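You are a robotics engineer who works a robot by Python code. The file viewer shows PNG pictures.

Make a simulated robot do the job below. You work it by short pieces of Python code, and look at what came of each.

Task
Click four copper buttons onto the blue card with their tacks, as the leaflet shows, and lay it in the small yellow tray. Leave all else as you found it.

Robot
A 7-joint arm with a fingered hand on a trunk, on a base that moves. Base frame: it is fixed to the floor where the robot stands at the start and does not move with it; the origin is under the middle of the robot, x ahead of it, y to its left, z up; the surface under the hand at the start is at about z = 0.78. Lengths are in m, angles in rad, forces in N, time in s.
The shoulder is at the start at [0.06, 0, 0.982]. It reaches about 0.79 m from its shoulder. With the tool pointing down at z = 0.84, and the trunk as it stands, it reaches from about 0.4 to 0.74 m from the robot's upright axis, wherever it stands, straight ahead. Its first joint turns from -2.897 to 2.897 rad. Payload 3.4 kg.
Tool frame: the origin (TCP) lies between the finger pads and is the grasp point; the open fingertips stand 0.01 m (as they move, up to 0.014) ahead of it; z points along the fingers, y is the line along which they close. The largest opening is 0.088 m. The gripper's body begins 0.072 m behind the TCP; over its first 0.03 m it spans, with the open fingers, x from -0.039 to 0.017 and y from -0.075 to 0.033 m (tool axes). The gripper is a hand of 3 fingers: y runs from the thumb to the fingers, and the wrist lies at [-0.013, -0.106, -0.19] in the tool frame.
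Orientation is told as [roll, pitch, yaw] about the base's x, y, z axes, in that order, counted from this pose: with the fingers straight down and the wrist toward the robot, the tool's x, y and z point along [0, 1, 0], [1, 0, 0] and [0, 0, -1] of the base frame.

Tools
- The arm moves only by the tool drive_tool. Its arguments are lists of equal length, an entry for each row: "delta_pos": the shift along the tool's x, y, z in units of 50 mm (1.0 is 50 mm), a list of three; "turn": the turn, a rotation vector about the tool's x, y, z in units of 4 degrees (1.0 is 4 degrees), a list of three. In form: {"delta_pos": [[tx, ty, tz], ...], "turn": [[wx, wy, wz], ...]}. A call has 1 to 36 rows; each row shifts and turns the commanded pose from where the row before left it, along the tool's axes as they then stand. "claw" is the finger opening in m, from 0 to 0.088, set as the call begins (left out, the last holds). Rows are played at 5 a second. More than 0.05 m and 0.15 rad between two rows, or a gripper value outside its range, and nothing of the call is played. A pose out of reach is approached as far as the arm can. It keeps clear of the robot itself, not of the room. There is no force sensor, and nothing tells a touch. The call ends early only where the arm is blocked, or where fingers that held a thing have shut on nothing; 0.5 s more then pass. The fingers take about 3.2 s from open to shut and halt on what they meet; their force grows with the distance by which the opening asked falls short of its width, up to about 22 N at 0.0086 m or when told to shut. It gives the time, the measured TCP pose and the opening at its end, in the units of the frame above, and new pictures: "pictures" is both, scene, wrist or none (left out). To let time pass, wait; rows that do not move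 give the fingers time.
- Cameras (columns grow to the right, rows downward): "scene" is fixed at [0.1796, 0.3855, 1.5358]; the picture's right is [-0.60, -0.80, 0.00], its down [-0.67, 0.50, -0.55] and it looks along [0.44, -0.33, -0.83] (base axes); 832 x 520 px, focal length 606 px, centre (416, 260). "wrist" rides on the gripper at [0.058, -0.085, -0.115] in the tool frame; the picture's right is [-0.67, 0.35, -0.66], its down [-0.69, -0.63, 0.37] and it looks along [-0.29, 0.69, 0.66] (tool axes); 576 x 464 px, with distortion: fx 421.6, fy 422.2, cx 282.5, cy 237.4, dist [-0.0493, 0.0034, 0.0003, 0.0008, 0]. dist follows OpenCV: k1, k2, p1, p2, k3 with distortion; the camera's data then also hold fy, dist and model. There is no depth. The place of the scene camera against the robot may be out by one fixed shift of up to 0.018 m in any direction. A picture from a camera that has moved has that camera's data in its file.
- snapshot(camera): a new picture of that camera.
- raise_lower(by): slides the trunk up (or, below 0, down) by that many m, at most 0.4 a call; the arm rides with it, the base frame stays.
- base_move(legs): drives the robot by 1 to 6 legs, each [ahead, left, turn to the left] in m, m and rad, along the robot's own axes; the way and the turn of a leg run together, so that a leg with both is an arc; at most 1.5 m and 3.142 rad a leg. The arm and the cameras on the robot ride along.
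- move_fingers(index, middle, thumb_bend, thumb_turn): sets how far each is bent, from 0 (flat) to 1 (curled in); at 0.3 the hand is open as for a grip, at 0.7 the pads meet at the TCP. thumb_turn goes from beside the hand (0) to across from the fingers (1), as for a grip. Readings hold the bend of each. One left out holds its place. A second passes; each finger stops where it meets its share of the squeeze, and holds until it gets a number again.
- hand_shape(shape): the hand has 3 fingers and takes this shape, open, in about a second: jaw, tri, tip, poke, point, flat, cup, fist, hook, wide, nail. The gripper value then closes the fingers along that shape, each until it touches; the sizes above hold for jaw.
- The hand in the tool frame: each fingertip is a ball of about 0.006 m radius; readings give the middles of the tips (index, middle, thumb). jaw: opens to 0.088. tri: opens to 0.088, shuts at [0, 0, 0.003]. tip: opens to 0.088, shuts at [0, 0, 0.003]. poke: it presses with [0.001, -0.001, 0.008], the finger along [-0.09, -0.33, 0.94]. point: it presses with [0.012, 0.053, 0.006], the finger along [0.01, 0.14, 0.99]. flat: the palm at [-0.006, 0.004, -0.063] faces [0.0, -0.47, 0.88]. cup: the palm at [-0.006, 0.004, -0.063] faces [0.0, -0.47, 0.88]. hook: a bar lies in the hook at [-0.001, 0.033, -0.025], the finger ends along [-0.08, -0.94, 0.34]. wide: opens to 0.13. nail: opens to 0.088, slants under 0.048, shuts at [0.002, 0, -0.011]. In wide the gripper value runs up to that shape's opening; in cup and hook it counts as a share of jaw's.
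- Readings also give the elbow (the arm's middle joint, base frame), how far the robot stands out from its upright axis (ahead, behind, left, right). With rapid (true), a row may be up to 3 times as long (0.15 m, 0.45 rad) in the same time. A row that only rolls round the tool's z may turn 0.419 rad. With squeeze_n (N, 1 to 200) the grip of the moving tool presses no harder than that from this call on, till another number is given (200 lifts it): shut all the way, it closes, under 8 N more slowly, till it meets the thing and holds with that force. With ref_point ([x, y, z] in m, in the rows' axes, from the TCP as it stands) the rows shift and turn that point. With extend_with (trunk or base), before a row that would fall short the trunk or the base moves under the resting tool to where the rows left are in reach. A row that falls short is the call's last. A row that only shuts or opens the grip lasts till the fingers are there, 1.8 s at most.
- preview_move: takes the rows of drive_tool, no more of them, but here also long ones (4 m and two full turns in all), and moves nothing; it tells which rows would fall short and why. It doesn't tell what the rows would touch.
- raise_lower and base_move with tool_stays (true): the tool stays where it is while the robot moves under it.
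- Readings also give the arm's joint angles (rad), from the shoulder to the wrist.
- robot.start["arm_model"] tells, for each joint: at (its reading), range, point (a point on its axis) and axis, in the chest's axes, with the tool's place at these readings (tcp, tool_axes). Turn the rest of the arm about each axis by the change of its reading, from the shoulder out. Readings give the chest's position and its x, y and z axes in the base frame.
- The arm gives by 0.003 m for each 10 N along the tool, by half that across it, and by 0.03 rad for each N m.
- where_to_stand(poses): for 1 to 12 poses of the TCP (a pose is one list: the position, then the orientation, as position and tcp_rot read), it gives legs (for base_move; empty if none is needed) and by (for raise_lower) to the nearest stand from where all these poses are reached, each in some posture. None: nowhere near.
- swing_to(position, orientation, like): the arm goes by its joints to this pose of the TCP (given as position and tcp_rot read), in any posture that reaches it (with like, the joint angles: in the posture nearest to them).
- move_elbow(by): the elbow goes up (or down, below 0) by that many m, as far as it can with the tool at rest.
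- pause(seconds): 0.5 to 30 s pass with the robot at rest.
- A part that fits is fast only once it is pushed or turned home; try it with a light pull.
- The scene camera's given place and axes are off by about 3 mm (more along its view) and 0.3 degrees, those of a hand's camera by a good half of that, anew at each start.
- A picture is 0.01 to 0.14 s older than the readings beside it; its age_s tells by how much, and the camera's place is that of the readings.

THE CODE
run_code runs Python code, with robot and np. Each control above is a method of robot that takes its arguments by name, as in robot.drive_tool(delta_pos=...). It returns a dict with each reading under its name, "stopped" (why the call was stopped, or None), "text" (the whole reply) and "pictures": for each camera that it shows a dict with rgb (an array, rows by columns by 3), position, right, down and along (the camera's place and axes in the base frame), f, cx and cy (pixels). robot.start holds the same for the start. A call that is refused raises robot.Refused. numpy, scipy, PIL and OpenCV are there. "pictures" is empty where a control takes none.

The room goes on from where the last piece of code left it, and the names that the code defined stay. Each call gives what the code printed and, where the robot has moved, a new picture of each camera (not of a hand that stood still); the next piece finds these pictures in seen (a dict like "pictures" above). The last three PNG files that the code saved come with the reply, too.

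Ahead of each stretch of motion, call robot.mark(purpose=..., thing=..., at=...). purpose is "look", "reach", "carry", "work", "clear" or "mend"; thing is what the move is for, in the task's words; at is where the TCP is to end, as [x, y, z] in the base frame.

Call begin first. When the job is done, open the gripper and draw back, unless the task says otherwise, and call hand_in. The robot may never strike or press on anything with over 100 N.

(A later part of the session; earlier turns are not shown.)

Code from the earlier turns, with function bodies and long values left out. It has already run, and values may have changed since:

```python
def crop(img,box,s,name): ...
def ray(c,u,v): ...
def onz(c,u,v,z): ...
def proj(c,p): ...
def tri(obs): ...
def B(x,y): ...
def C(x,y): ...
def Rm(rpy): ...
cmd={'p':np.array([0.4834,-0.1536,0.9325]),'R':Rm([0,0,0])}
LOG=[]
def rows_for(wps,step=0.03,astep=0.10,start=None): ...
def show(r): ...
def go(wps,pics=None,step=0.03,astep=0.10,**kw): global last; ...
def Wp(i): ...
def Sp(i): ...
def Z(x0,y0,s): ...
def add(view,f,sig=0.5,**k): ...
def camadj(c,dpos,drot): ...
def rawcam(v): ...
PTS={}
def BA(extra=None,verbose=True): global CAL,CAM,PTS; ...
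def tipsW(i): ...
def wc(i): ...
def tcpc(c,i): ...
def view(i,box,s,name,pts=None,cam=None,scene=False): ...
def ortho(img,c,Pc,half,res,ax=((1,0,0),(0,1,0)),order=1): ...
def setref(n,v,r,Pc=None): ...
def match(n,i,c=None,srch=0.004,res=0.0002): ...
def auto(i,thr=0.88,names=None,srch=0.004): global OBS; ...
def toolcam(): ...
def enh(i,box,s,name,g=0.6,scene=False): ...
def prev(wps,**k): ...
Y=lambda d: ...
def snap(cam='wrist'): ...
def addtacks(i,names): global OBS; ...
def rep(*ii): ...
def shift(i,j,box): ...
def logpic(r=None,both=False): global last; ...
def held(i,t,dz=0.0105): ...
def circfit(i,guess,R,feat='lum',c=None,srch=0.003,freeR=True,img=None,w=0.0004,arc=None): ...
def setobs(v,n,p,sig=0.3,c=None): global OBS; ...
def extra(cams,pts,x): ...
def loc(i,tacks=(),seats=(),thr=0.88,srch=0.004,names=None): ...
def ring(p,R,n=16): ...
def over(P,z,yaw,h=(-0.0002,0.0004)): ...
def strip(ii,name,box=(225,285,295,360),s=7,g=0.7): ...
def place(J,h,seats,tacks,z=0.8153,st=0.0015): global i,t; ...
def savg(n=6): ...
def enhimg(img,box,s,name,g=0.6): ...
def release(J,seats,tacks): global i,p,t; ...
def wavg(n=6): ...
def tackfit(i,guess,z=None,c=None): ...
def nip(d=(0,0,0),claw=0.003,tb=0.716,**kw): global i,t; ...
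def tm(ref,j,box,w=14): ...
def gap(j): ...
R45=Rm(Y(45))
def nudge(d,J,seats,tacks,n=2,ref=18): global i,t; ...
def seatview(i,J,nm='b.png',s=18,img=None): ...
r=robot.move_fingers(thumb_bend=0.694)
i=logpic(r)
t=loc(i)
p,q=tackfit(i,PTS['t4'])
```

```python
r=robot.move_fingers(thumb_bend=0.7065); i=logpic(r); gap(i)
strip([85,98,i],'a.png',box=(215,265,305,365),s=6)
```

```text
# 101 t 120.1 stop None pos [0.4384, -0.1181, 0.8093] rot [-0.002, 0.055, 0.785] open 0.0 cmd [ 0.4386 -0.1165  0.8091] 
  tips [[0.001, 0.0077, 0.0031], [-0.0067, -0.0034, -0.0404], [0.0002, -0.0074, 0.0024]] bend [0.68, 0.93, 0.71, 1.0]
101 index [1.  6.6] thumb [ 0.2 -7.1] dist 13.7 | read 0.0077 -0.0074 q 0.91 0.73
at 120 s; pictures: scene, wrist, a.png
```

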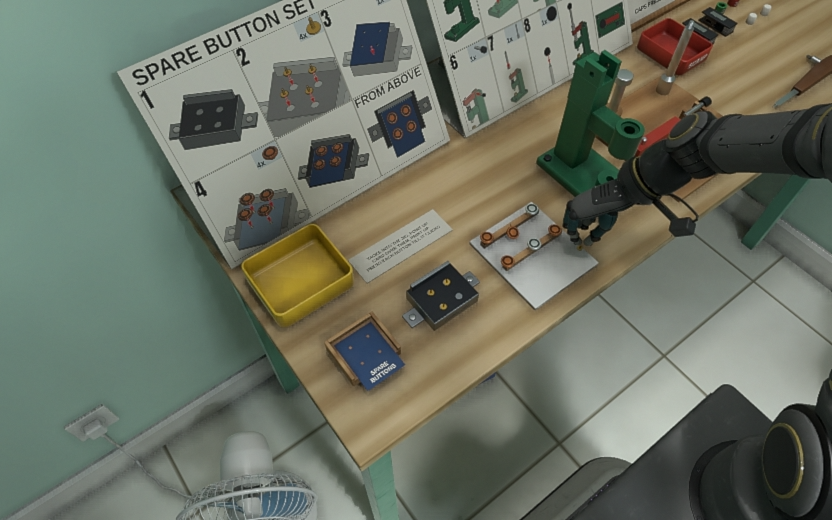

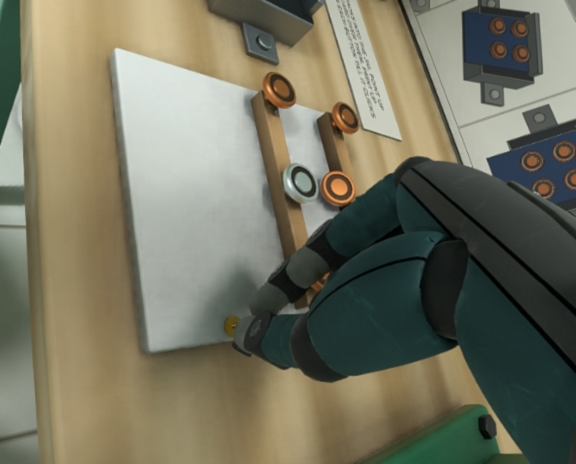

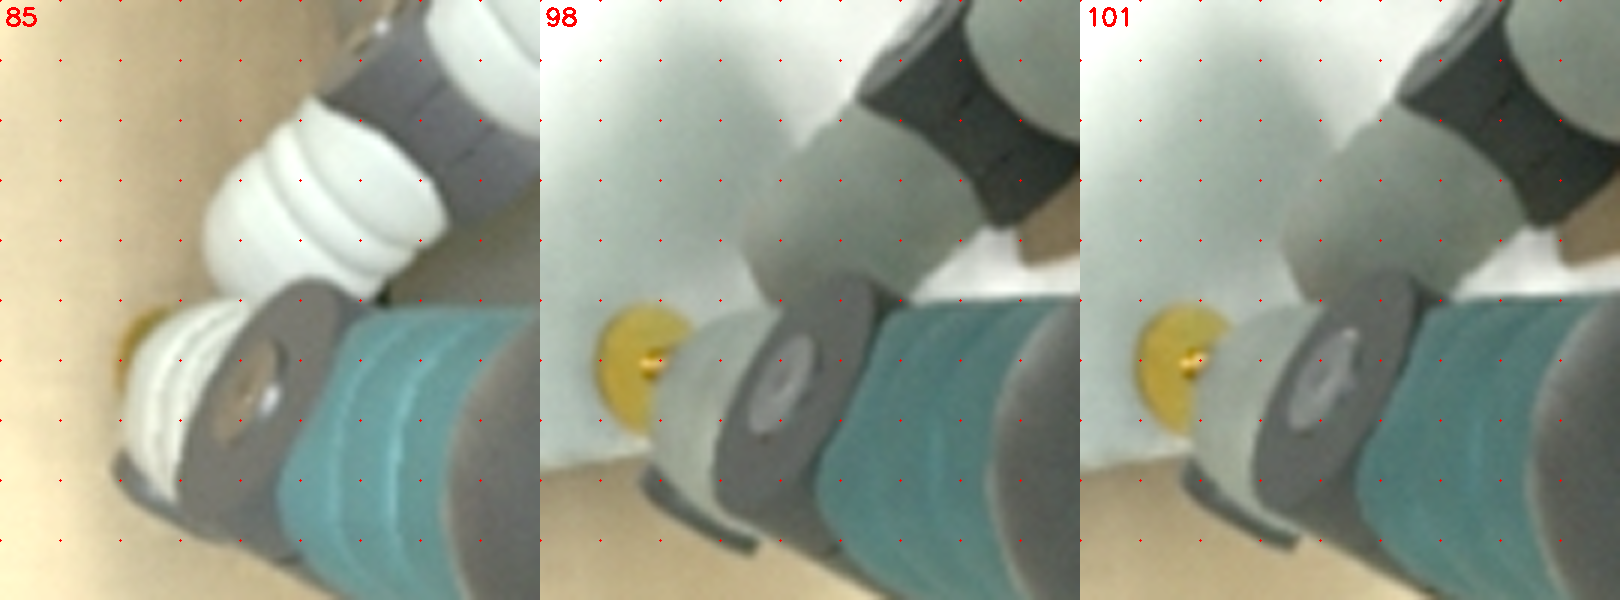

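```python
r=robot.move_fingers(index=0.702); i=logpic(r); gap(i)
strip([85,101,i],'a.png',box=(215,265,305,365),s=6)
```

```text
# 102 t 121.1 stop None pos [0.4384, -0.1181, 0.8093] rot [-0.002, 0.055, 0.785] open 0.0 cmd [ 0.4386 -0.1165  0.8091] 
  tips [[0.0044, 0.0064, 0.0033], [-0.0067, -0.0034, -0.0404], [0.0002, -0.0074, 0.0024]] bend [0.7, 0.93, 0.7, 1.0]
102 index [4.2 5.9] thumb [ 0.3 -7.2] dist 13.7 | read 0.0064 -0.0074 q 0.91 0.74
at 121 s; pictures: scene, wrist, a.png
```

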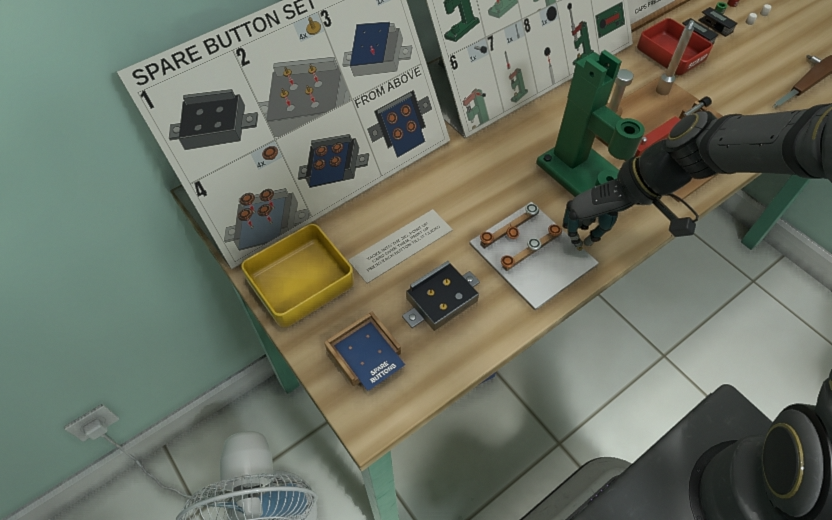

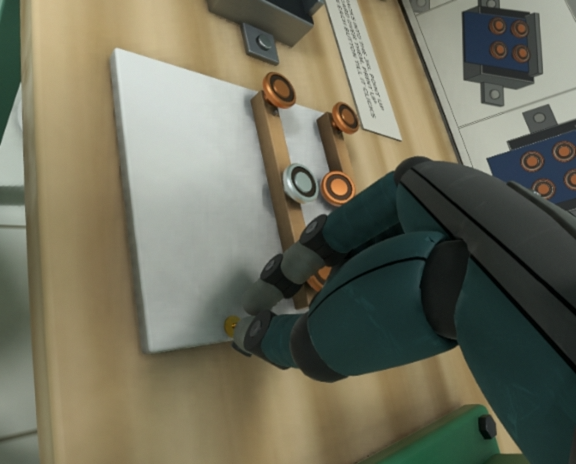

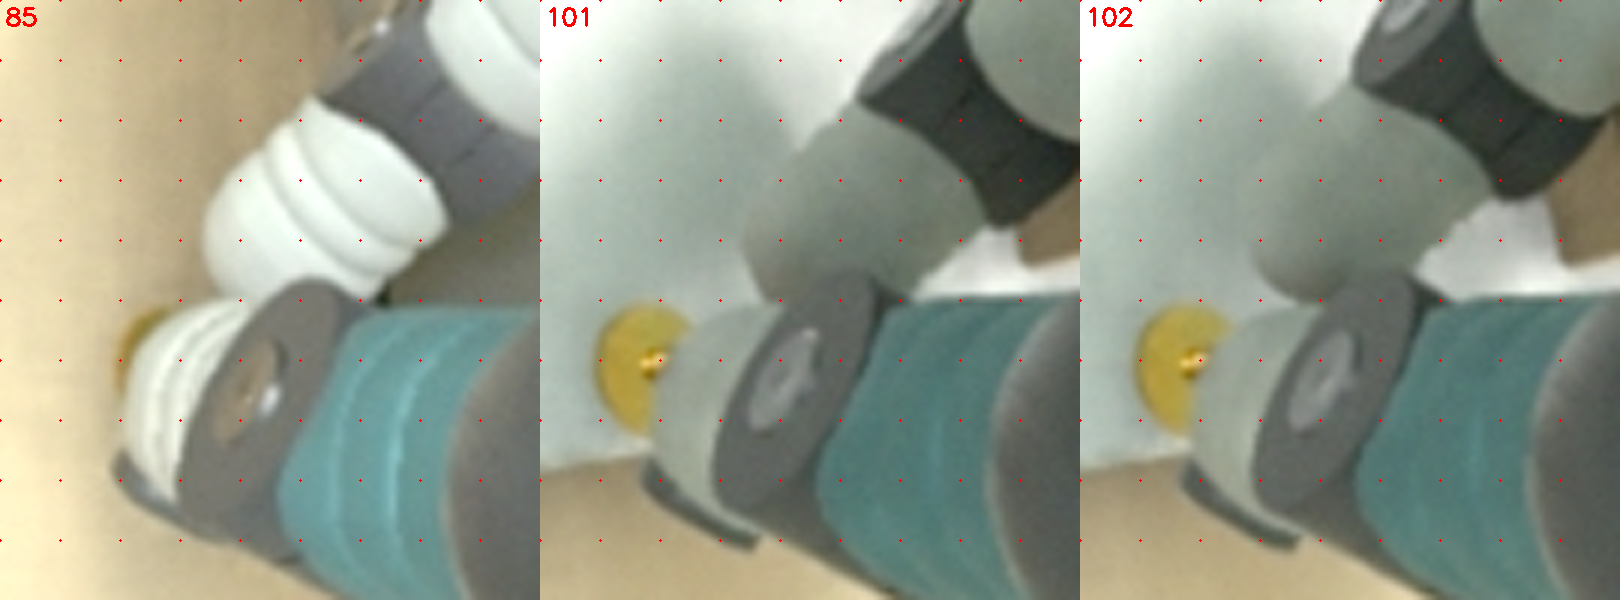

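```python
r=robot.move_fingers(thumb_bend=0.7135); i=logpic(r); d,pa,pb=gap(i)
strip([85,102,i],'a.png',box=(215,265,305,365),s=6)
```

```text
# 103 t 122.0 stop None pos [0.4384, -0.1181, 0.8093] rot [-0.002, 0.057, 0.785] open 0.0 cmd [ 0.4386 -0.1165  0.8091] 
  tips [[0.0045, 0.0067, 0.0038], [-0.0067, -0.0034, -0.0404], [0.001, -0.0047, 0.0023]] bend [0.7, 0.93, 0.71, 1.0]
103 index [4.6 5.8] thumb [ 0.1 -4.7] dist 11.5 | read 0.0067 -0.0047 q 0.91 0.80
at 122 s; pictures: scene, wrist, a.png
```

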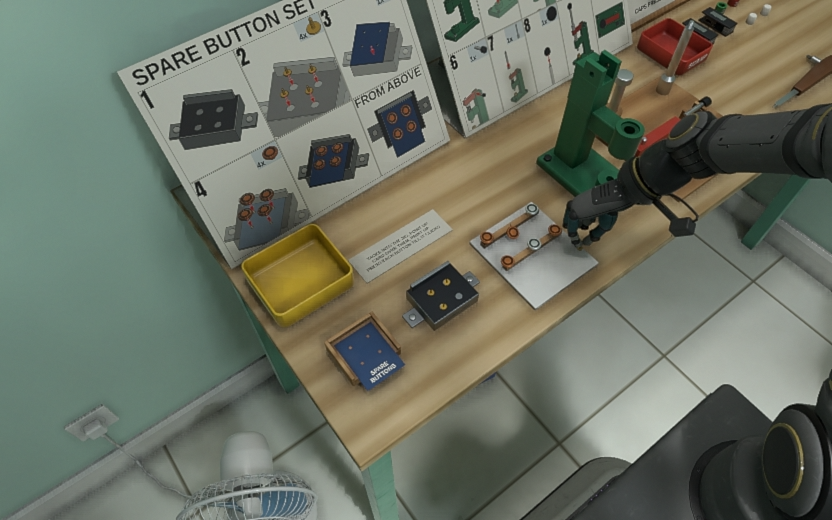

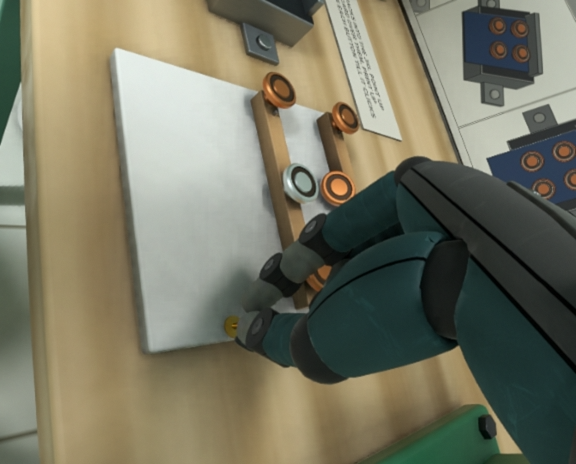

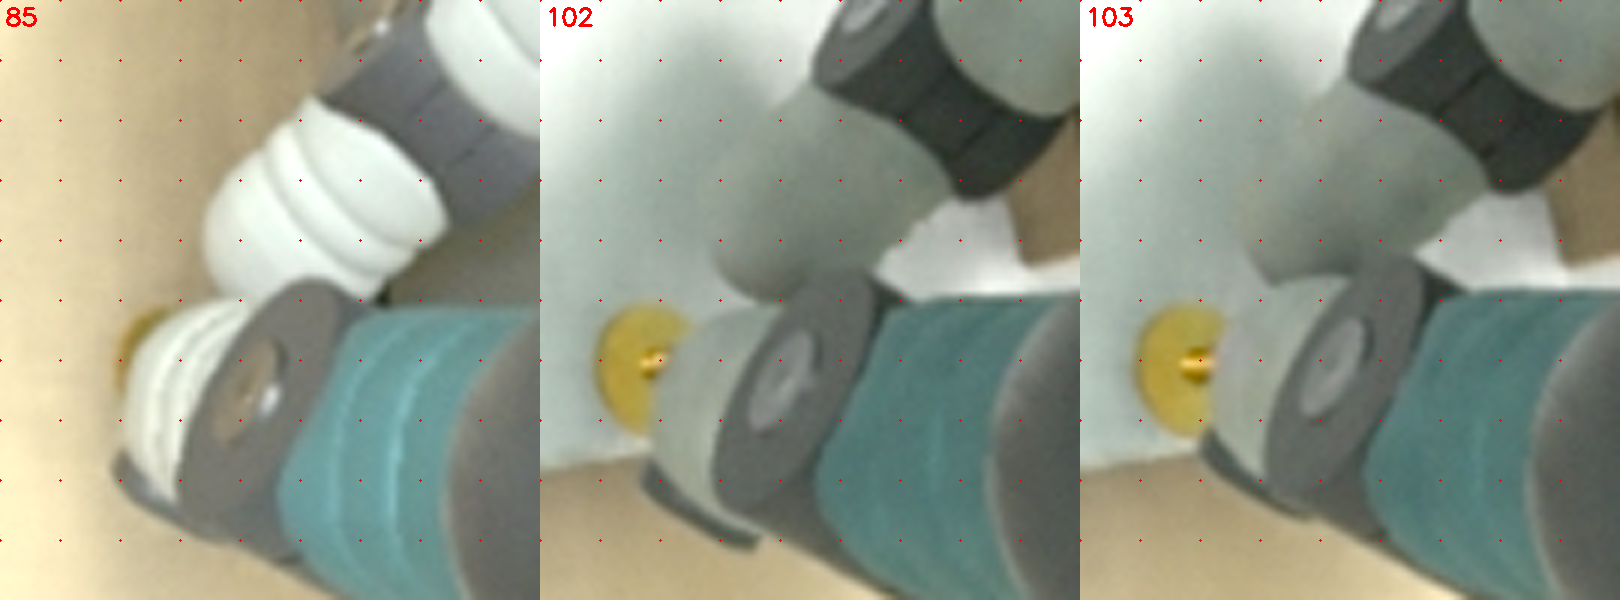

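```python
r=robot.move_fingers(thumb_bend=0.7095); i=logpic(r); d,pa,pb=gap(i)
strip([102,103,i],'a.png',box=(215,265,305,365),s=6)
```

```text
# 104 t 122.9 stop None pos [0.4384, -0.1181, 0.8093] rot [-0.002, 0.055, 0.785] open 0.0 cmd [ 0.4386 -0.1165  0.8091] 
  tips [[0.0045, 0.0067, 0.0038], [-0.0067, -0.0034, -0.0404], [0.001, -0.0047, 0.0023]] bend [0.7, 0.93, 0.71, 1.0]
104 index [4.6 5.7] thumb [ 0.1 -4.7] dist 11.5 | read 0.0067 -0.0047 q 0.91 0.80
at 123 s; pictures: scene, wrist, a.png
```

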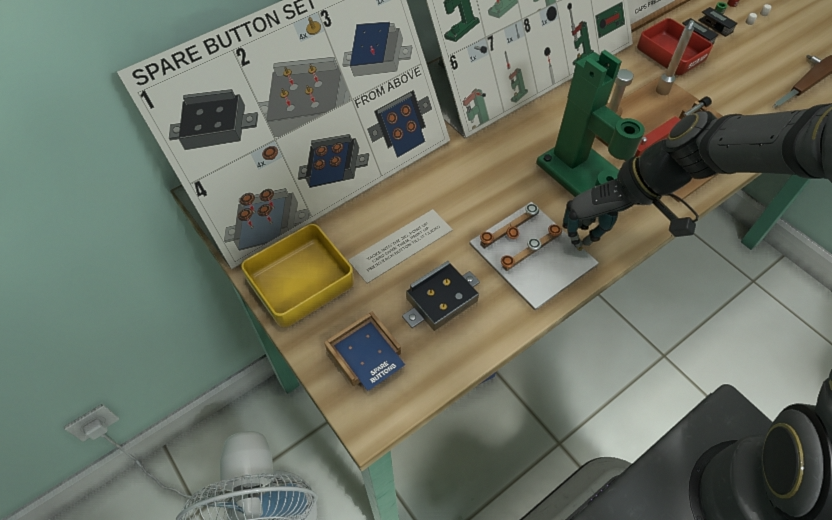

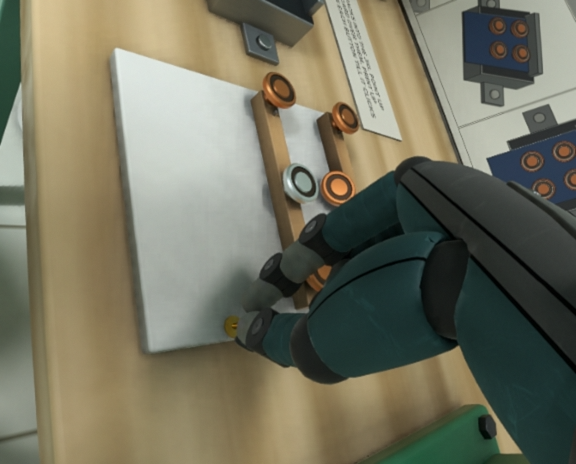

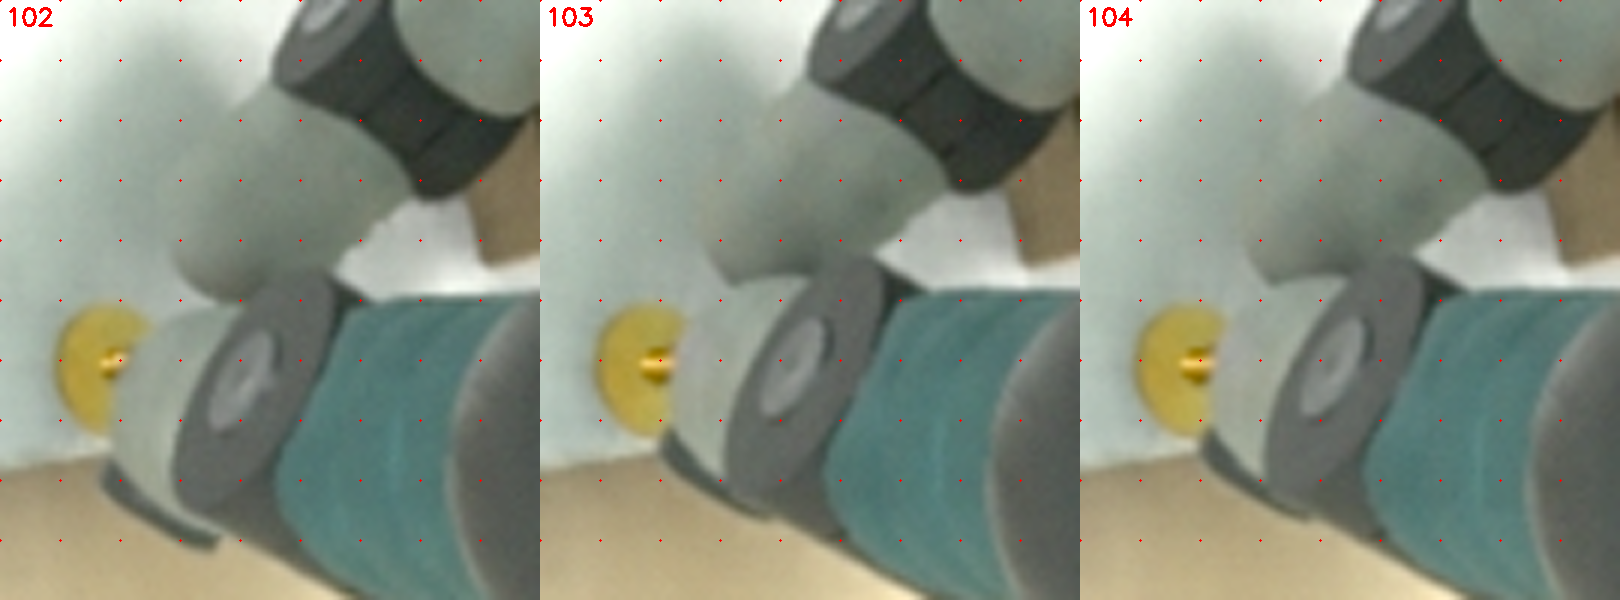

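```python
r=robot.move_fingers(thumb_bend=0.7035); i=logpic(r); d,pa,pb=gap(i)
strip([102,103,i],'a.png',box=(215,265,305,365),s=6)
```

```text
# 105 t 123.8 stop None pos [0.4384, -0.1181, 0.8093] rot [-0.002, 0.055, 0.785] open 0.0 cmd [ 0.4386 -0.1165  0.8091] 
  tips [[0.0045, 0.0067, 0.0038], [-0.0067, -0.0034, -0.0404], [0.0005, -0.0061, 0.0024]] bend [0.7, 0.93, 0.7, 1.0]
105 index [4.6 5.8] thumb [-0.6 -6.3] dist 13.2 | read 0.0067 -0.0061 q 0.91 0.78
at 124 s; pictures: scene, wrist, a.png
```

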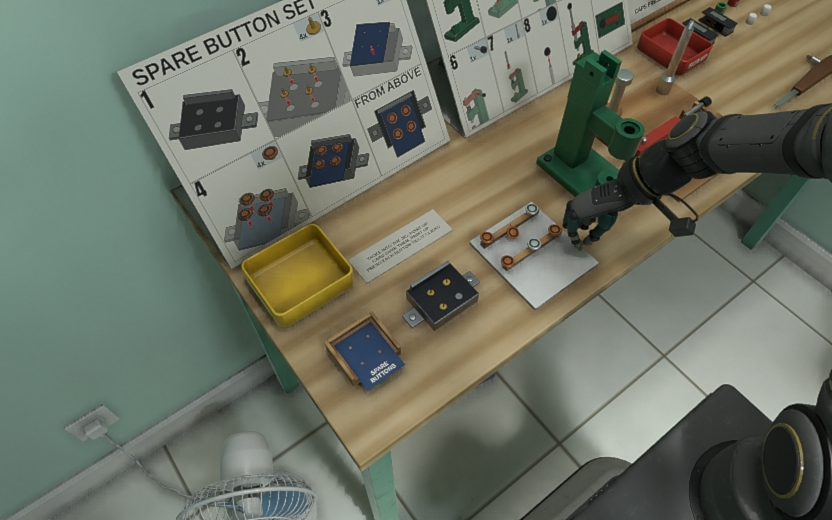

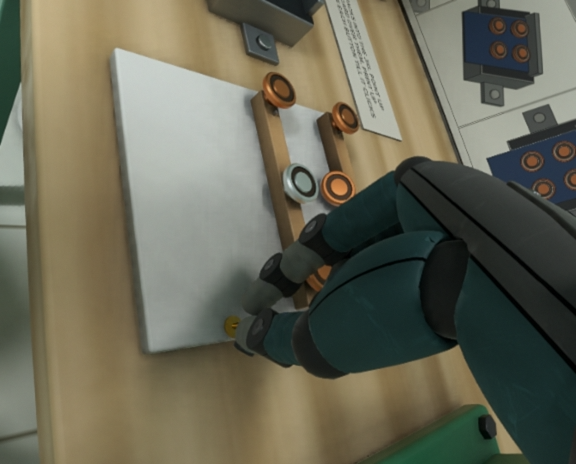

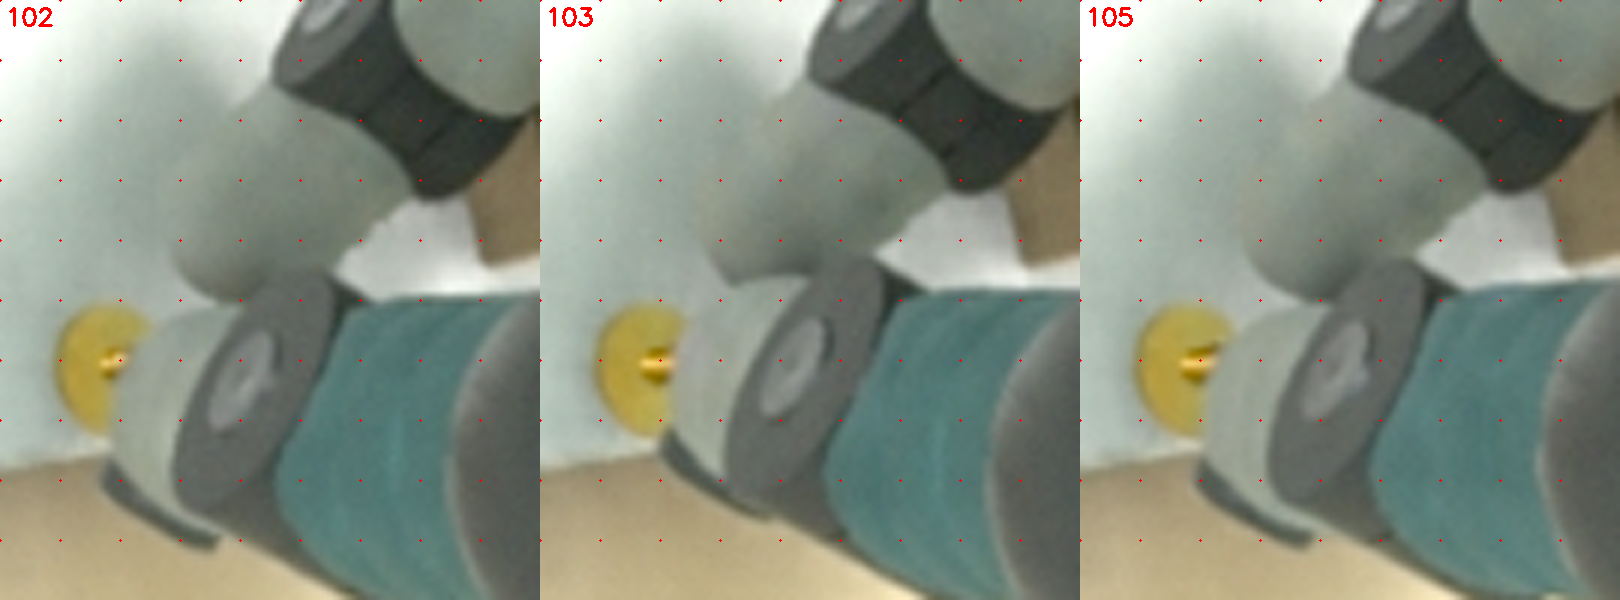

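```python
tg=np.array([2.0,-0.1])
d=R45@np.array([-0.22-tg[0],0.93-tg[1],7.0])/1000
go([(cmd['p']+d*[1,1,0.6],),(cmd['p']+d,)],pics='wrist');i=len(LOG)-1
t=loc(i);p,q=tackfit(i,PTS['t4']);print(p,q,R45.T@(p-t)*1000);gap(i)
print(R45.T@(np.array([0.4387,-0.1171,0.7896])-t)*1000)
strip([87,105,i],'a.png',box=(215,265,305,365),s=6)
```

```text
# 106 t 124.7 stop None pos [0.4403, -0.1177, 0.8025] rot [-0.002, 0.057, 0.785] open 0.0 cmd [ 0.4409 -0.1173  0.8021] 
  tips [[0.0045, 0.0067, 0.0038], [-0.0067, -0.0034, -0.0404], [0.0005, -0.0061, 0.0024]] bend [0.7, 0.93, 0.7, 1.0]
loc 106 ['x1', 'x2', 'l1'] rms/sig 0.43 tcp [ 0.4409 -0.1182  0.8036] off [ 0.06 -0.83  1.53]
[ 0.4388 -0.1168  0.7896] 0.24514693021774292 [ 2.5044 -0.4992 14.0557]
106 index [4.8 6. ] thumb [-0.5 -6.4] dist 13.6 | read 0.0067 -0.0061 q 0.92 0.77
[ 2.3536 -0.8249 14.0344]
at 125 s; pictures: scene, wrist, a.png
```

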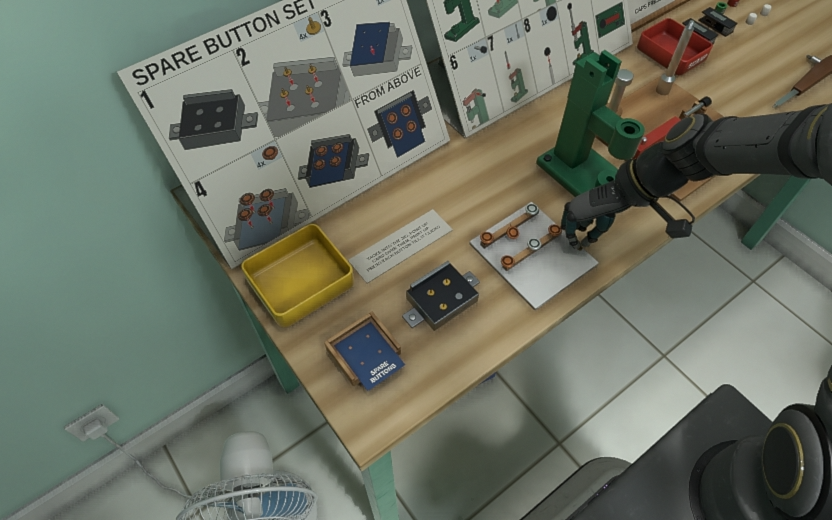

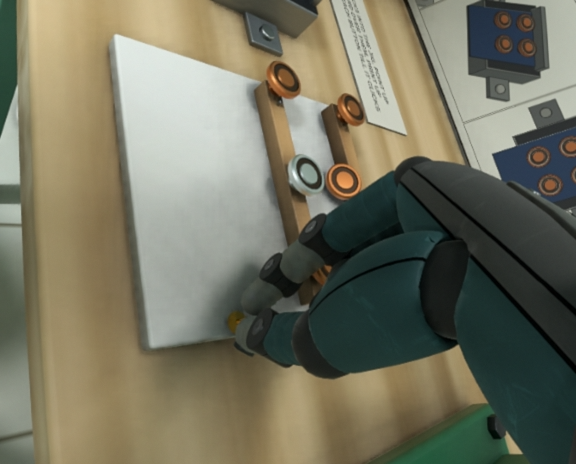

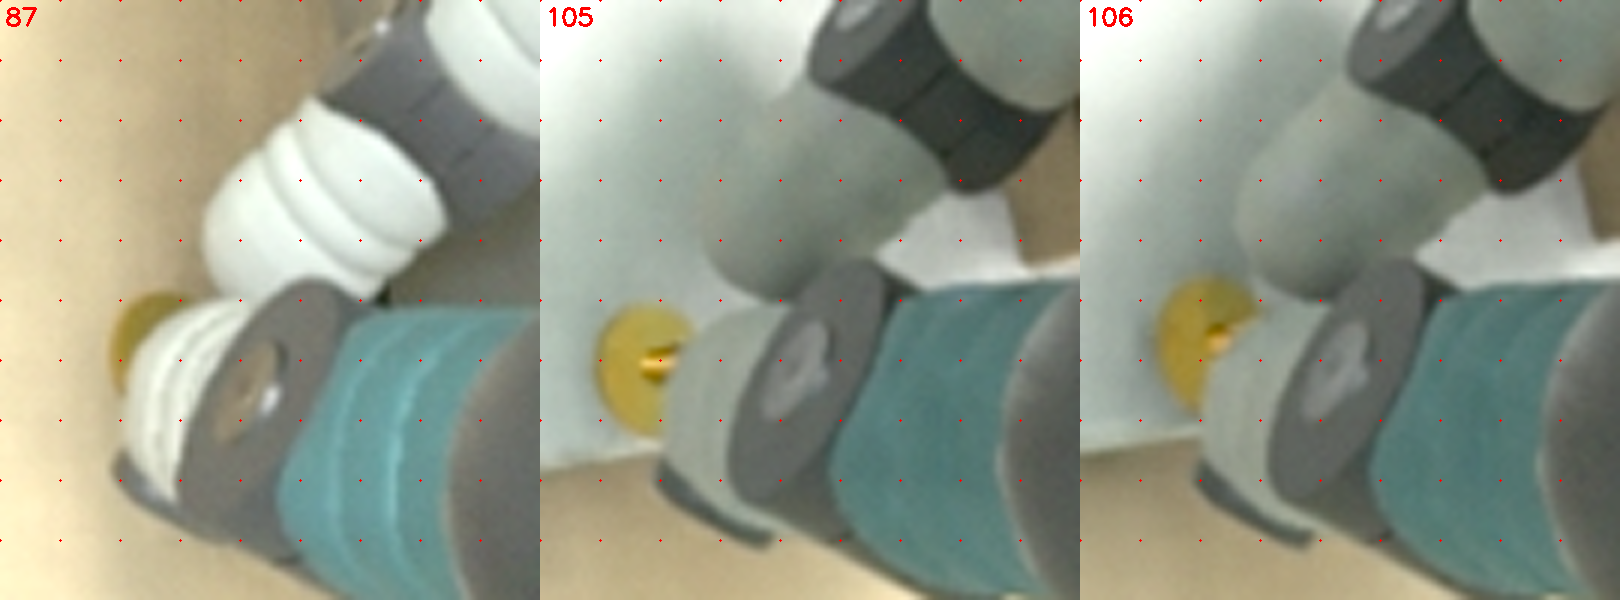

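```python
d=R45@np.array([0.3,-0.3,5.2])/1000
p0=cmd['p'].copy()
go([(p0+d*[1,1,0.4],),(p0+d*[1,1,0.75],),(p0+d,)],pics='wrist');i=len(LOG)-1
t=loc(i);print(held(i,t));gap(i)
robot.mark(purpose='carry',thing='fourth tack',at=[0.4773,0.0858,0.8152])
p0=cmd['p'].copy()
go([(p0+[0,0,0.002*k],) for k in (1,2,3)],pics='wrist');i=len(LOG)-1
t=loc(i);print(held(i,t));gap(i)
strip([106,i-1,i],'a.png',box=(215,265,305,365),s=6)
```

```text
# 107 t 125.8 stop None pos [0.4384, -0.1184, 0.7988] rot [-0.002, 0.055, 0.785] open 0.0 cmd [ 0.4405 -0.1173  0.7969] 
  tips [[0.0045, 0.0067, 0.0038], [-0.0067, -0.0034, -0.0404], [0.0005, -0.0061, 0.0024]] bend [0.7, 0.93, 0.7, 1.0]
loc 107 ['x1', 'x2', 'l1'] rms/sig 0.54 tcp [ 0.4397 -0.1181  0.7994] off [-0.78 -0.76  2.48]
(array([ 0.0011, -0.    ,  0.0105]), np.float64(0.12131190299987793))
107 index [5.2 5.8] thumb [-0.9 -6.7] dist 13.9 | read 0.0067 -0.0061 q 0.92 0.68
# 108 t 127.0 stop None pos [0.4392, -0.1196, 0.8034] rot [-0.002, 0.055, 0.785] open 0.0 cmd [ 0.4405 -0.1173  0.8029] 
  tips [[0.0045, 0.0067, 0.0038], [-0.0067, -0.0034, -0.0404], [-0.0003, -0.0067, 0.0024]] bend [0.7, 0.93, 0.7, 1.0]
loc 108 ['x1', 'x2', 'l1'] rms/sig 0.41 tcp [ 0.4393 -0.1178  0.8047] off [-1.16 -0.46  1.8 ]
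(array([ 0.0031, -0.0029,  0.0107]), np.float64(0.2604203522205353))
108 index [4.6 5.9] thumb [-0.3 -7.3] dist 14.1 | read 0.0067 -0.0067 q 0.92 0.76
at 127 s; pictures: scene, wrist, a.png
```

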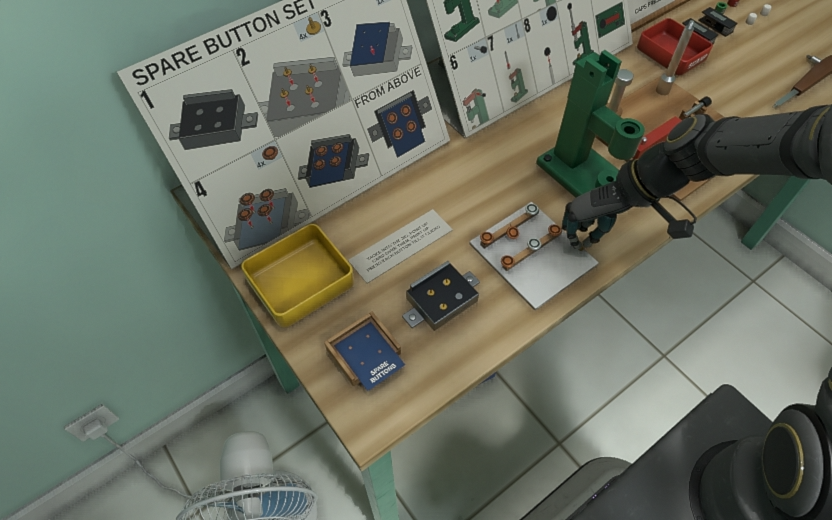

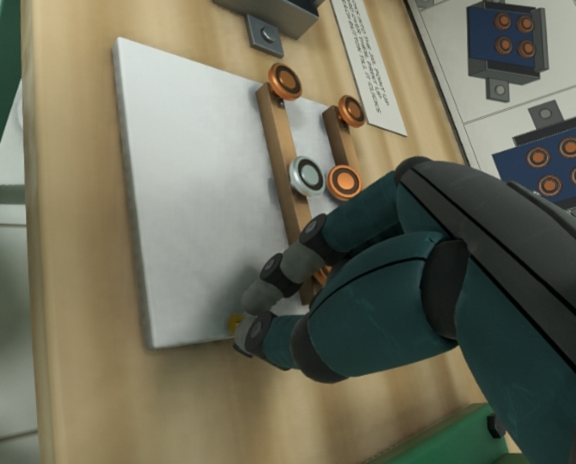

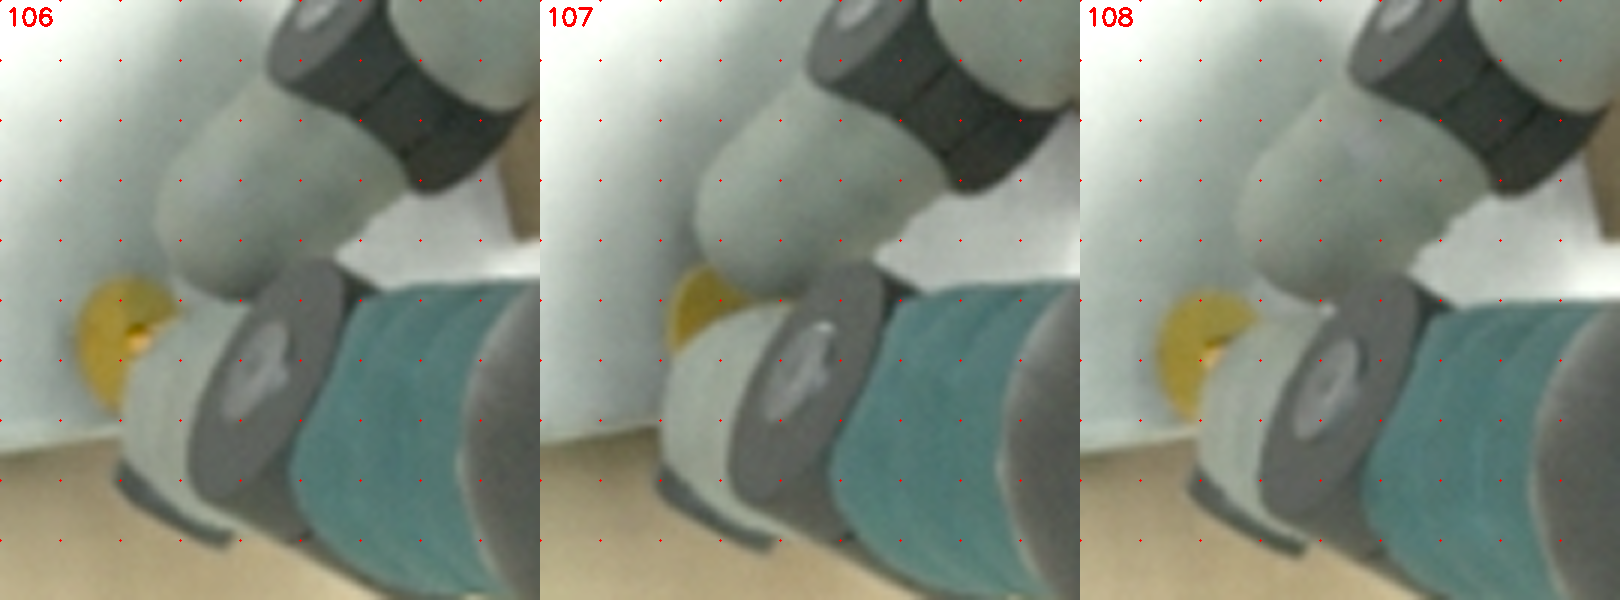

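```python
for k in range(7,60):
    r=LOG[k]['r']
    if 'wrist' in r['pictures']:
        print(np.round(LOG[k]['p'],4),r['position'][2],r['shape'],r['opening'],r['bend'][0],r['bend'][2],r['fingertips'][0][2],r['fingertips'][2][2],np.round(r['tcp_rot'][1:],2),end=' ');gap(k)
```

```text
0.78] 9 index [0.7 7.5] thumb [-0.4 -7.5] dist 15.0 | read 0.0072 -0.008 q 1.00 1.00
[ 0.4448 -0.0783  0.8095] 0.8095 tip 0.0001 0.69 0.7 0.003 0.0027 [0.   0.78] 10 index [1.5 3.6] thumb [-0.9 -4.1] dist 8.1 | read 0.0042 -0.0039 q 0.93 0.91
[ 0.4442 -0.078   0.7964] 0.7982 tip 0.0089 0.66 0.66 0.0029 0.0018 [0.   0.78] 11 index [ 0.3 10.3] thumb [ -0.5 -11.4] dist 21.7 | read 0.0102 -0.0107 q 0.98 0.85
[ 0.4442 -0.078   0.7951] 0.7981 tip 0.0092 0.65 0.66 0.0029 0.0018 [-0.    0.78] 12 index [ 0.5 10.7] thumb [ -0.6 -11.3] dist 22.0 | read 0.0102 -0.0107 q 0.98 0.87
[ 0.4439 -0.0778  0.7979] 0.8 tip 0.0034 0.68 0.69 0.0025 0.0025 [0.   0.78] 13 index [0.7 7.4] thumb [-0.5 -7.2] dist 14.7 | read 0.0069 -0.0062 q 0.98 0.83
[ 0.4439 -0.0778  0.7979] 0.8 fingers 0.0 0.68 0.69 0.0025 0.0025 [0.   0.78] 14 index [0.7 6.4] thumb [-0.5 -6.5] dist 13.0 | read 0.0069 -0.0062 q 0.98 0.88
[ 0.4439 -0.0778  0.8029] 0.8025 fingers 0.0 0.68 0.7 0.0025 0.0029 [0.   0.78] 15 index [0.6 6.5] thumb [-0.5 -6.2] dist 12.8 | read 0.0069 -0.0063 q 0.97 0.93
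[0.5036 0.1133 0.8182] 0.8186 fingers 0.0 0.68 0.7 0.0025 0.0029 [0.   0.78] 16 index [-1.   6.3] thumb [ 6.5 -6.9] dist 15.2 | read 0.0069 -0.0063 q 0.75 0.54
[0.5028 0.1124 0.8134] 0.8137 fingers 0.0 0.68 0.7 0.0025 0.0029 [0.   0.78] 17 index [-1.5  6.5] thumb [ 5.4 -5.8] dist 14.1 | read 0.0069 -0.0063 q 0.76 0.52
[0.5022 0.1132 0.8134] 0.8132 fingers 0.0 0.68 0.7 0.0025 0.0029 [0.   0.78] 18 index [-1.9  6.5] thumb [ 5.4 -6.3] dist 14.7 | read 0.0069 -0.0063 q 0.77 0.47
[0.5022 0.1132 0.8134] 0.8131 tip 0.0092 0.64 0.67 0.003 0.0035 [0.   0.78] 19 index [-1.7 12.2] thumb [-2.4 -4.1] dist 16.4 | read 0.0112 -0.0123 q 0.70 0.41
[ 0.4303 -0.0471  0.8101] 0.8101 tip 0.0097 0.65 0.67 0.0021 0.0035 [-0.    1.13] 20 index [ 1.1 12.1] thumb [ -0.1 -12.2] dist 24.4 | read 0.0115 -0.0123 q 0.96 0.84
[ 0.4306 -0.0469  0.7983] 0.7993 tip 0.0097 0.65 0.67 0.0021 0.0035 [-0.    1.13] 21 index [ 0.6 12.2] thumb [ -0.  -12.4] dist 24.6 | read 0.0115 -0.0123 q 0.97 0.82
[ 0.4306 -0.0469  0.7983] 0.7993 tip 0.0036 0.69 0.68 0.0027 0.0018 [-0.    1.13] 22 index [1.  6.6] thumb [-0.2 -6.4] dist 13.1 | read 0.0067 -0.0057 q 0.98 0.81
[ 0.4306 -0.0469  0.7983] 0.7994 fingers 0.0 0.7 0.7 0.0027 0.0039 [-0.    1.13] 23 index [0.6 7.1] thumb [-0.7 -6.7] dist 13.9 | read 0.0067 -0.006 q 0.98 0.79
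[ 0.4306 -0.0469  0.8043] 0.8049 fingers 0.0 0.7 0.7 0.0029 0.0034 [-0.    1.13] 24 index [0.8 6.9] thumb [-0.3 -8. ] dist 15.0 | read 0.0066 -0.0081 q 0.97 0.84
[ 0.431  -0.0477  0.7987] 0.7984 tip 0.0037 0.66 0.69 0.0032 0.0022 [-0.    1.13] 25 index [0.8 8.8] thumb [-0.1 -9.6] dist 18.4 | read 0.0092 -0.0087 q 0.98 0.81
[ 0.431  -0.0477  0.7987] 0.7983 tip 0.0017 0.68 0.69 0.0041 0.0037 [-0.    1.13] 26 index [0.8 6.2] thumb [-0.3 -8.5] dist 14.8 | read 0.007 -0.0082 q 0.97 0.81
[ 0.431  -0.0477  0.7987] 0.7984 fingers 0.0 0.67 0.71 0.0041 0.0023 [-0.    1.13] 27 index [0.8 6.3] thumb [-0.2 -5.6] dist 12.0 | read 0.007 -0.006 q 0.97 0.76
[ 0.431  -0.0477  0.8047] 0.8069 fingers 0.0 0.67 0.71 0.0041 0.0023 [-0.    1.13] 28 index [1.3 6.4] thumb [-0.7 -5.9] dist 12.5 | read 0.007 -0.006 q 0.96 0.83
[0.5024 0.0849 0.8175] 0.817 fingers 0.0 0.67 0.7 0.0041 0.0027 [-0.    0.78] 29 index [-1.5  6.4] thumb [ 5.7 -5.3] dist 13.8 | read 0.007 -0.0056 q 0.73 0.48
[0.5043 0.0842 0.8146] 0.8148 fingers 0.0 0.67 0.69 0.0041 0.0015 [-0.    0.78] 30 index [-1.5  6.4] thumb [ 4.7 -7. ] dist 14.7 | read 0.007 -0.0061 q 0.72 0.41
[0.5039 0.0856 0.8146] 0.8148 fingers 0.0 0.67 0.71 0.0041 0.0015 [-0.    0.78] 31 index [-1.5  6.4] thumb [ 5.3 -5.8] dist 14.0 | read 0.007 -0.0061 q 0.72 0.39
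[0.5039 0.0856 0.8146] 0.8148 fingers 0.0 0.67 0.71 0.0041 0.0015 [-0.    0.78] 32 index [-1.5  6.4] thumb [ 5.4 -6.3] dist 14.5 | read 0.007 -0.0061 q 0.72 0.39
[0.5034 0.0863 0.8146] 0.8141 fingers 0.0 0.67 0.7 0.0041 0.0021 [-0.    0.78] 33 index [-1.7  6.3] thumb [ 5. -5.] dist 13.1 | read 0.007 -0.0056 q 0.74 0.41
[0.5034 0.0863 0.8146] 0.8139 tip 0.0091 0.64 0.66 0.004 0.0023 [-0.    0.78] 34 index [-2.7 11.4] thumb [-2.1 -3.9] dist 15.3 | read 0.0105 -0.0113 q 0.69 0.41
[0.5034 0.0863 0.8148] 0.814 tip 0.0044 0.69 0.67 0.003 0.0024 [-0.    0.78] 35 index [-2.1  5.4] thumb [-2.6 -0.9] dist 6.4 | read 0.0061 -0.0079 q 0.75 0.40
[0.5034 0.0863 0.8148] 0.8139 fingers 0.0 0.69 0.67 0.0028 0.0024 [-0.    0.78] 36 index [-2.   6.2] thumb [-2.8 -0.5] dist 6.8 | read 0.0077 -0.0079 q 0.75 0.40
[0.5031 0.0866 0.8163] 0.815 fingers 0.0 0.69 0.67 0.0028 0.0024 [-0.    0.78] 37 index [-1.4  6.2] thumb [ 4.6 -8.5] dist 16.0 | read 0.0077 -0.0079 q 0.72 0.42
[0.5031 0.0866 0.8163] 0.8149 tip 0.0113 0.65 0.64 0.0028 0.0022 [-0.    0.78] 38 index [-2.4 11. ] thumb [ 5.2 -9.4] dist 21.7 | read 0.0102 -0.0121 q 0.70 0.44
[0.5044 0.089  0.8156] 0.8149 tip 0.0118 0.65 0.64 0.0025 0.0022 [0.   1.53] 39 index [ 0.  11.5] thumb [-3.3 -4.9] dist 16.8 | read 0.0109 -0.0121 q 0.91 0.35
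[0.5044 0.089  0.8156] 0.8145 tip 0.009 0.67 0.66 0.0031 0.0015 [0.   1.53] 40 index [0.1 9.3] thumb [  3.2 -11.8] dist 21.4 | read 0.009 -0.0103 q 0.88 0.41
[ 0.4406 -0.0482  0.811 ] 0.8119 tip 0.0126 0.65 0.65 0.0032 0.0021 [0.   0.78] 41 index [ 0.4 12.1] thumb [ -0.6 -11.2] dist 23.4 | read 0.0117 -0.0107 q 0.98 0.88
[ 0.4402 -0.0473  0.7988] 0.7995 tip 0.0126 0.65 0.65 0.0032 0.0021 [0.   0.78] 42 index [ 0.4 12.1] thumb [ -0.6 -11.4] dist 23.6 | read 0.0117 -0.0107 q 0.98 0.87
[ 0.4406 -0.0477  0.7993] 0.7994 tip 0.0073 0.68 0.67 0.0029 0.0018 [0.   0.78] 43 index [0.5 8.6] thumb [-0.4 -8.5] dist 17.1 | read 0.0079 -0.0089 q 0.98 0.88
[ 0.4406 -0.0477  0.7988] 0.7991 fingers 0.0 0.7 0.7 0.0026 0.0042 [0.   0.78] 45 index [1. 5.] thumb [-0.7 -6.7] dist 11.8 | read 0.0056 -0.0073 q 0.98 0.87
[ 0.4406 -0.0477  0.8048] 0.805 fingers 0.0 0.7 0.69 0.0028 0.0019 [0.   0.78] 46 index [0.9 4.4] thumb [-1.1 -6.2] dist 10.9 | read 0.0051 -0.0078 q 0.97 0.92
[ 0.442  -0.0491  0.7996] 0.7997 tip 0.0071 0.67 0.67 0.0029 0.0024 [0.   0.78] 47 index [0.6 9.1] thumb [-1.  -9.1] dist 18.3 | read 0.0098 -0.009 q 0.97 0.91
[ 0.442  -0.0491  0.7996] 0.7998 tip 0.0028 0.7 0.69 0.0029 0.0018 [0.   0.78] 48 index [0.8 5.9] thumb [-0.5 -6.2] dist 12.2 | read 0.0061 -0.0057 q 0.97 0.89
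[ 0.442  -0.0491  0.7996] 0.7999 fingers 0.0001 0.7 0.71 0.0029 0.0017 [0.   0.78] 49 index [1.  5.3] thumb [-0.7 -4.9] dist 10.4 | read 0.0061 -0.0046 q 0.98 0.91
[ 0.442  -0.0491  0.8046] 0.8053 fingers 0.0001 0.7 0.71 0.003 0.0018 [0.   0.78] 50 index [0.7 5.3] thumb [-0.6 -5.5] dist 10.9 | read 0.0051 -0.0056 q 0.97 0.90
[ 0.4441 -0.0512  0.7988] 0.7989 tip 0.0096 0.67 0.66 0.0032 0.002 [0.   0.78] 51 index [ 0.6 10.3] thumb [ -0.5 -10.7] dist 21.0 | read 0.009 -0.0119 q 0.97 0.86
[ 0.4451 -0.0511  0.7992] 0.7993 tip 0.0096 0.67 0.66 0.0032 0.002 [0.   0.78] 52 index [ 0.6 10.3] thumb [ -0.5 -10.7] dist 21.0 | read 0.009 -0.0119 q 0.97 0.87
[ 0.4451 -0.0511  0.7992] 0.7993 tip 0.0053 0.69 0.67 0.0034 0.0016 [0.   0.78] 53 index [1.2 6.8] thumb [-0.5 -7.9] dist 14.8 | read 0.0066 -0.0079 q 0.97 0.86
[ 0.4451 -0.0511  0.7992] 0.7994 fingers 0.0 0.7 0.68 0.0029 0.0016 [0.   0.78] 54 index [0.9 4.5] thumb [-0.4 -7.6] dist 12.2 | read 0.005 -0.0079 q 0.97 0.86
[ 0.4451 -0.0511  0.8042] 0.8042 fingers 0.0 0.7 0.71 0.0029 0.0021 [0.   0.78] 55 index [1.  4.2] thumb [-1.1 -6.1] dist 10.5 | read 0.005 -0.0058 q 0.97 0.91
[ 0.4433 -0.0508  0.7993] 0.7997 tip 0.0079 0.67 0.67 0.0026 0.0022 [0.   0.78] 56 index [0.8 9.9] thumb [-0.7 -9.9] dist 19.9 | read 0.0091 -0.0098 q 0.97 0.88
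[ 0.4433 -0.0508  0.7993] 0.7995 tip 0.0029 0.69 0.69 0.0029 0.0017 [0.   0.78] 57 index [0.7 6.6] thumb [ 0.1 -6.8] dist 13.4 | read 0.0057 -0.0074 q 0.97 0.87
[ 0.4433 -0.0508  0.8043] 0.8049 tip 0.0041 0.7 0.68 0.0029 0.0017 [0.   0.78] 58 index [1.  6.5] thumb [-0.1 -7. ] dist 13.6 | read 0.0057 -0.0074 q 0.97 0.91
[ 0.4433 -0.0508  0.8043] 0.8048 fingers 0.0 0.69 0.68 0.0036 0.0017 [0.   0.78] 59 index [1.  7.6] thumb [-0.3 -6.2] dist 13.8 | read 0.0064 -0.0074 q 0.97 0.92
at 127 s; pictures: none, as the robot has not moved
```

```python
t=loc(108);p,q=tackfit(108,PTS['t4']);rel=R45.T@(p-t)*1000;print(p,q,rel)
robot.mark(purpose='mend',thing='fourth tack',at=[0.4395,-0.118,0.7994])
d=R45@np.array([rel[0]-2.1,rel[1]+0.4,6.0])/1000;print(d)
p0=cmd['p'].copy()
go([(p0+d*[1,1,0.4],),(p0+d*[1,1,0.75],),(p0+d,)],pics='wrist');i=len(LOG)-1
t=loc(i);print(held(i,t));gap(i)
p,q=tackfit(i,PTS['t4']);rel=R45.T@(p-t)*1000;print(p,q,rel)
strip([107,108,i],'a.png',box=(215,265,305,365),s=6)
```

```text
loc 108 ['x1', 'x2', 'l1'] rms/sig 0.41 tcp [ 0.4393 -0.1178  0.8047] off [-1.16 -0.46  1.8 ]
[ 0.4377 -0.1174  0.7896] 0.21875719726085663 [ 1.4029 -0.8989 15.125 ]
[ 0.0001 -0.0008 -0.006 ]
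# 109 t 127.7 stop None pos [0.4397, -0.1197, 0.7987] rot [-0.002, 0.055, 0.785] open 0.0 cmd [ 0.4406 -0.1182  0.7969] 
  tips [[0.0045, 0.0067, 0.0038], [-0.0067, -0.0034, -0.0404], [-0.0003, -0.0067, 0.0024]] bend [0.7, 0.93, 0.7, 1.0]
loc 109 ['x1', 'x2', 'l1'] rms/sig 0.26 tcp [ 0.4394 -0.1191  0.7997] off [-1.23 -0.91  2.79]
(array([ 0.0021, -0.0002,  0.0105]), np.float64(0.1651470959186554))
109 index [4.6 6. ] thumb [-0.8 -7.3] dist 14.3 | read 0.0067 -0.0067 q 0.92 0.64
[ 0.4371 -0.1182  0.7896] 0.16484731435775757 [ 2.2599 -0.9473 10.1109]
at 128 s; pictures: scene, wrist, a.png
```

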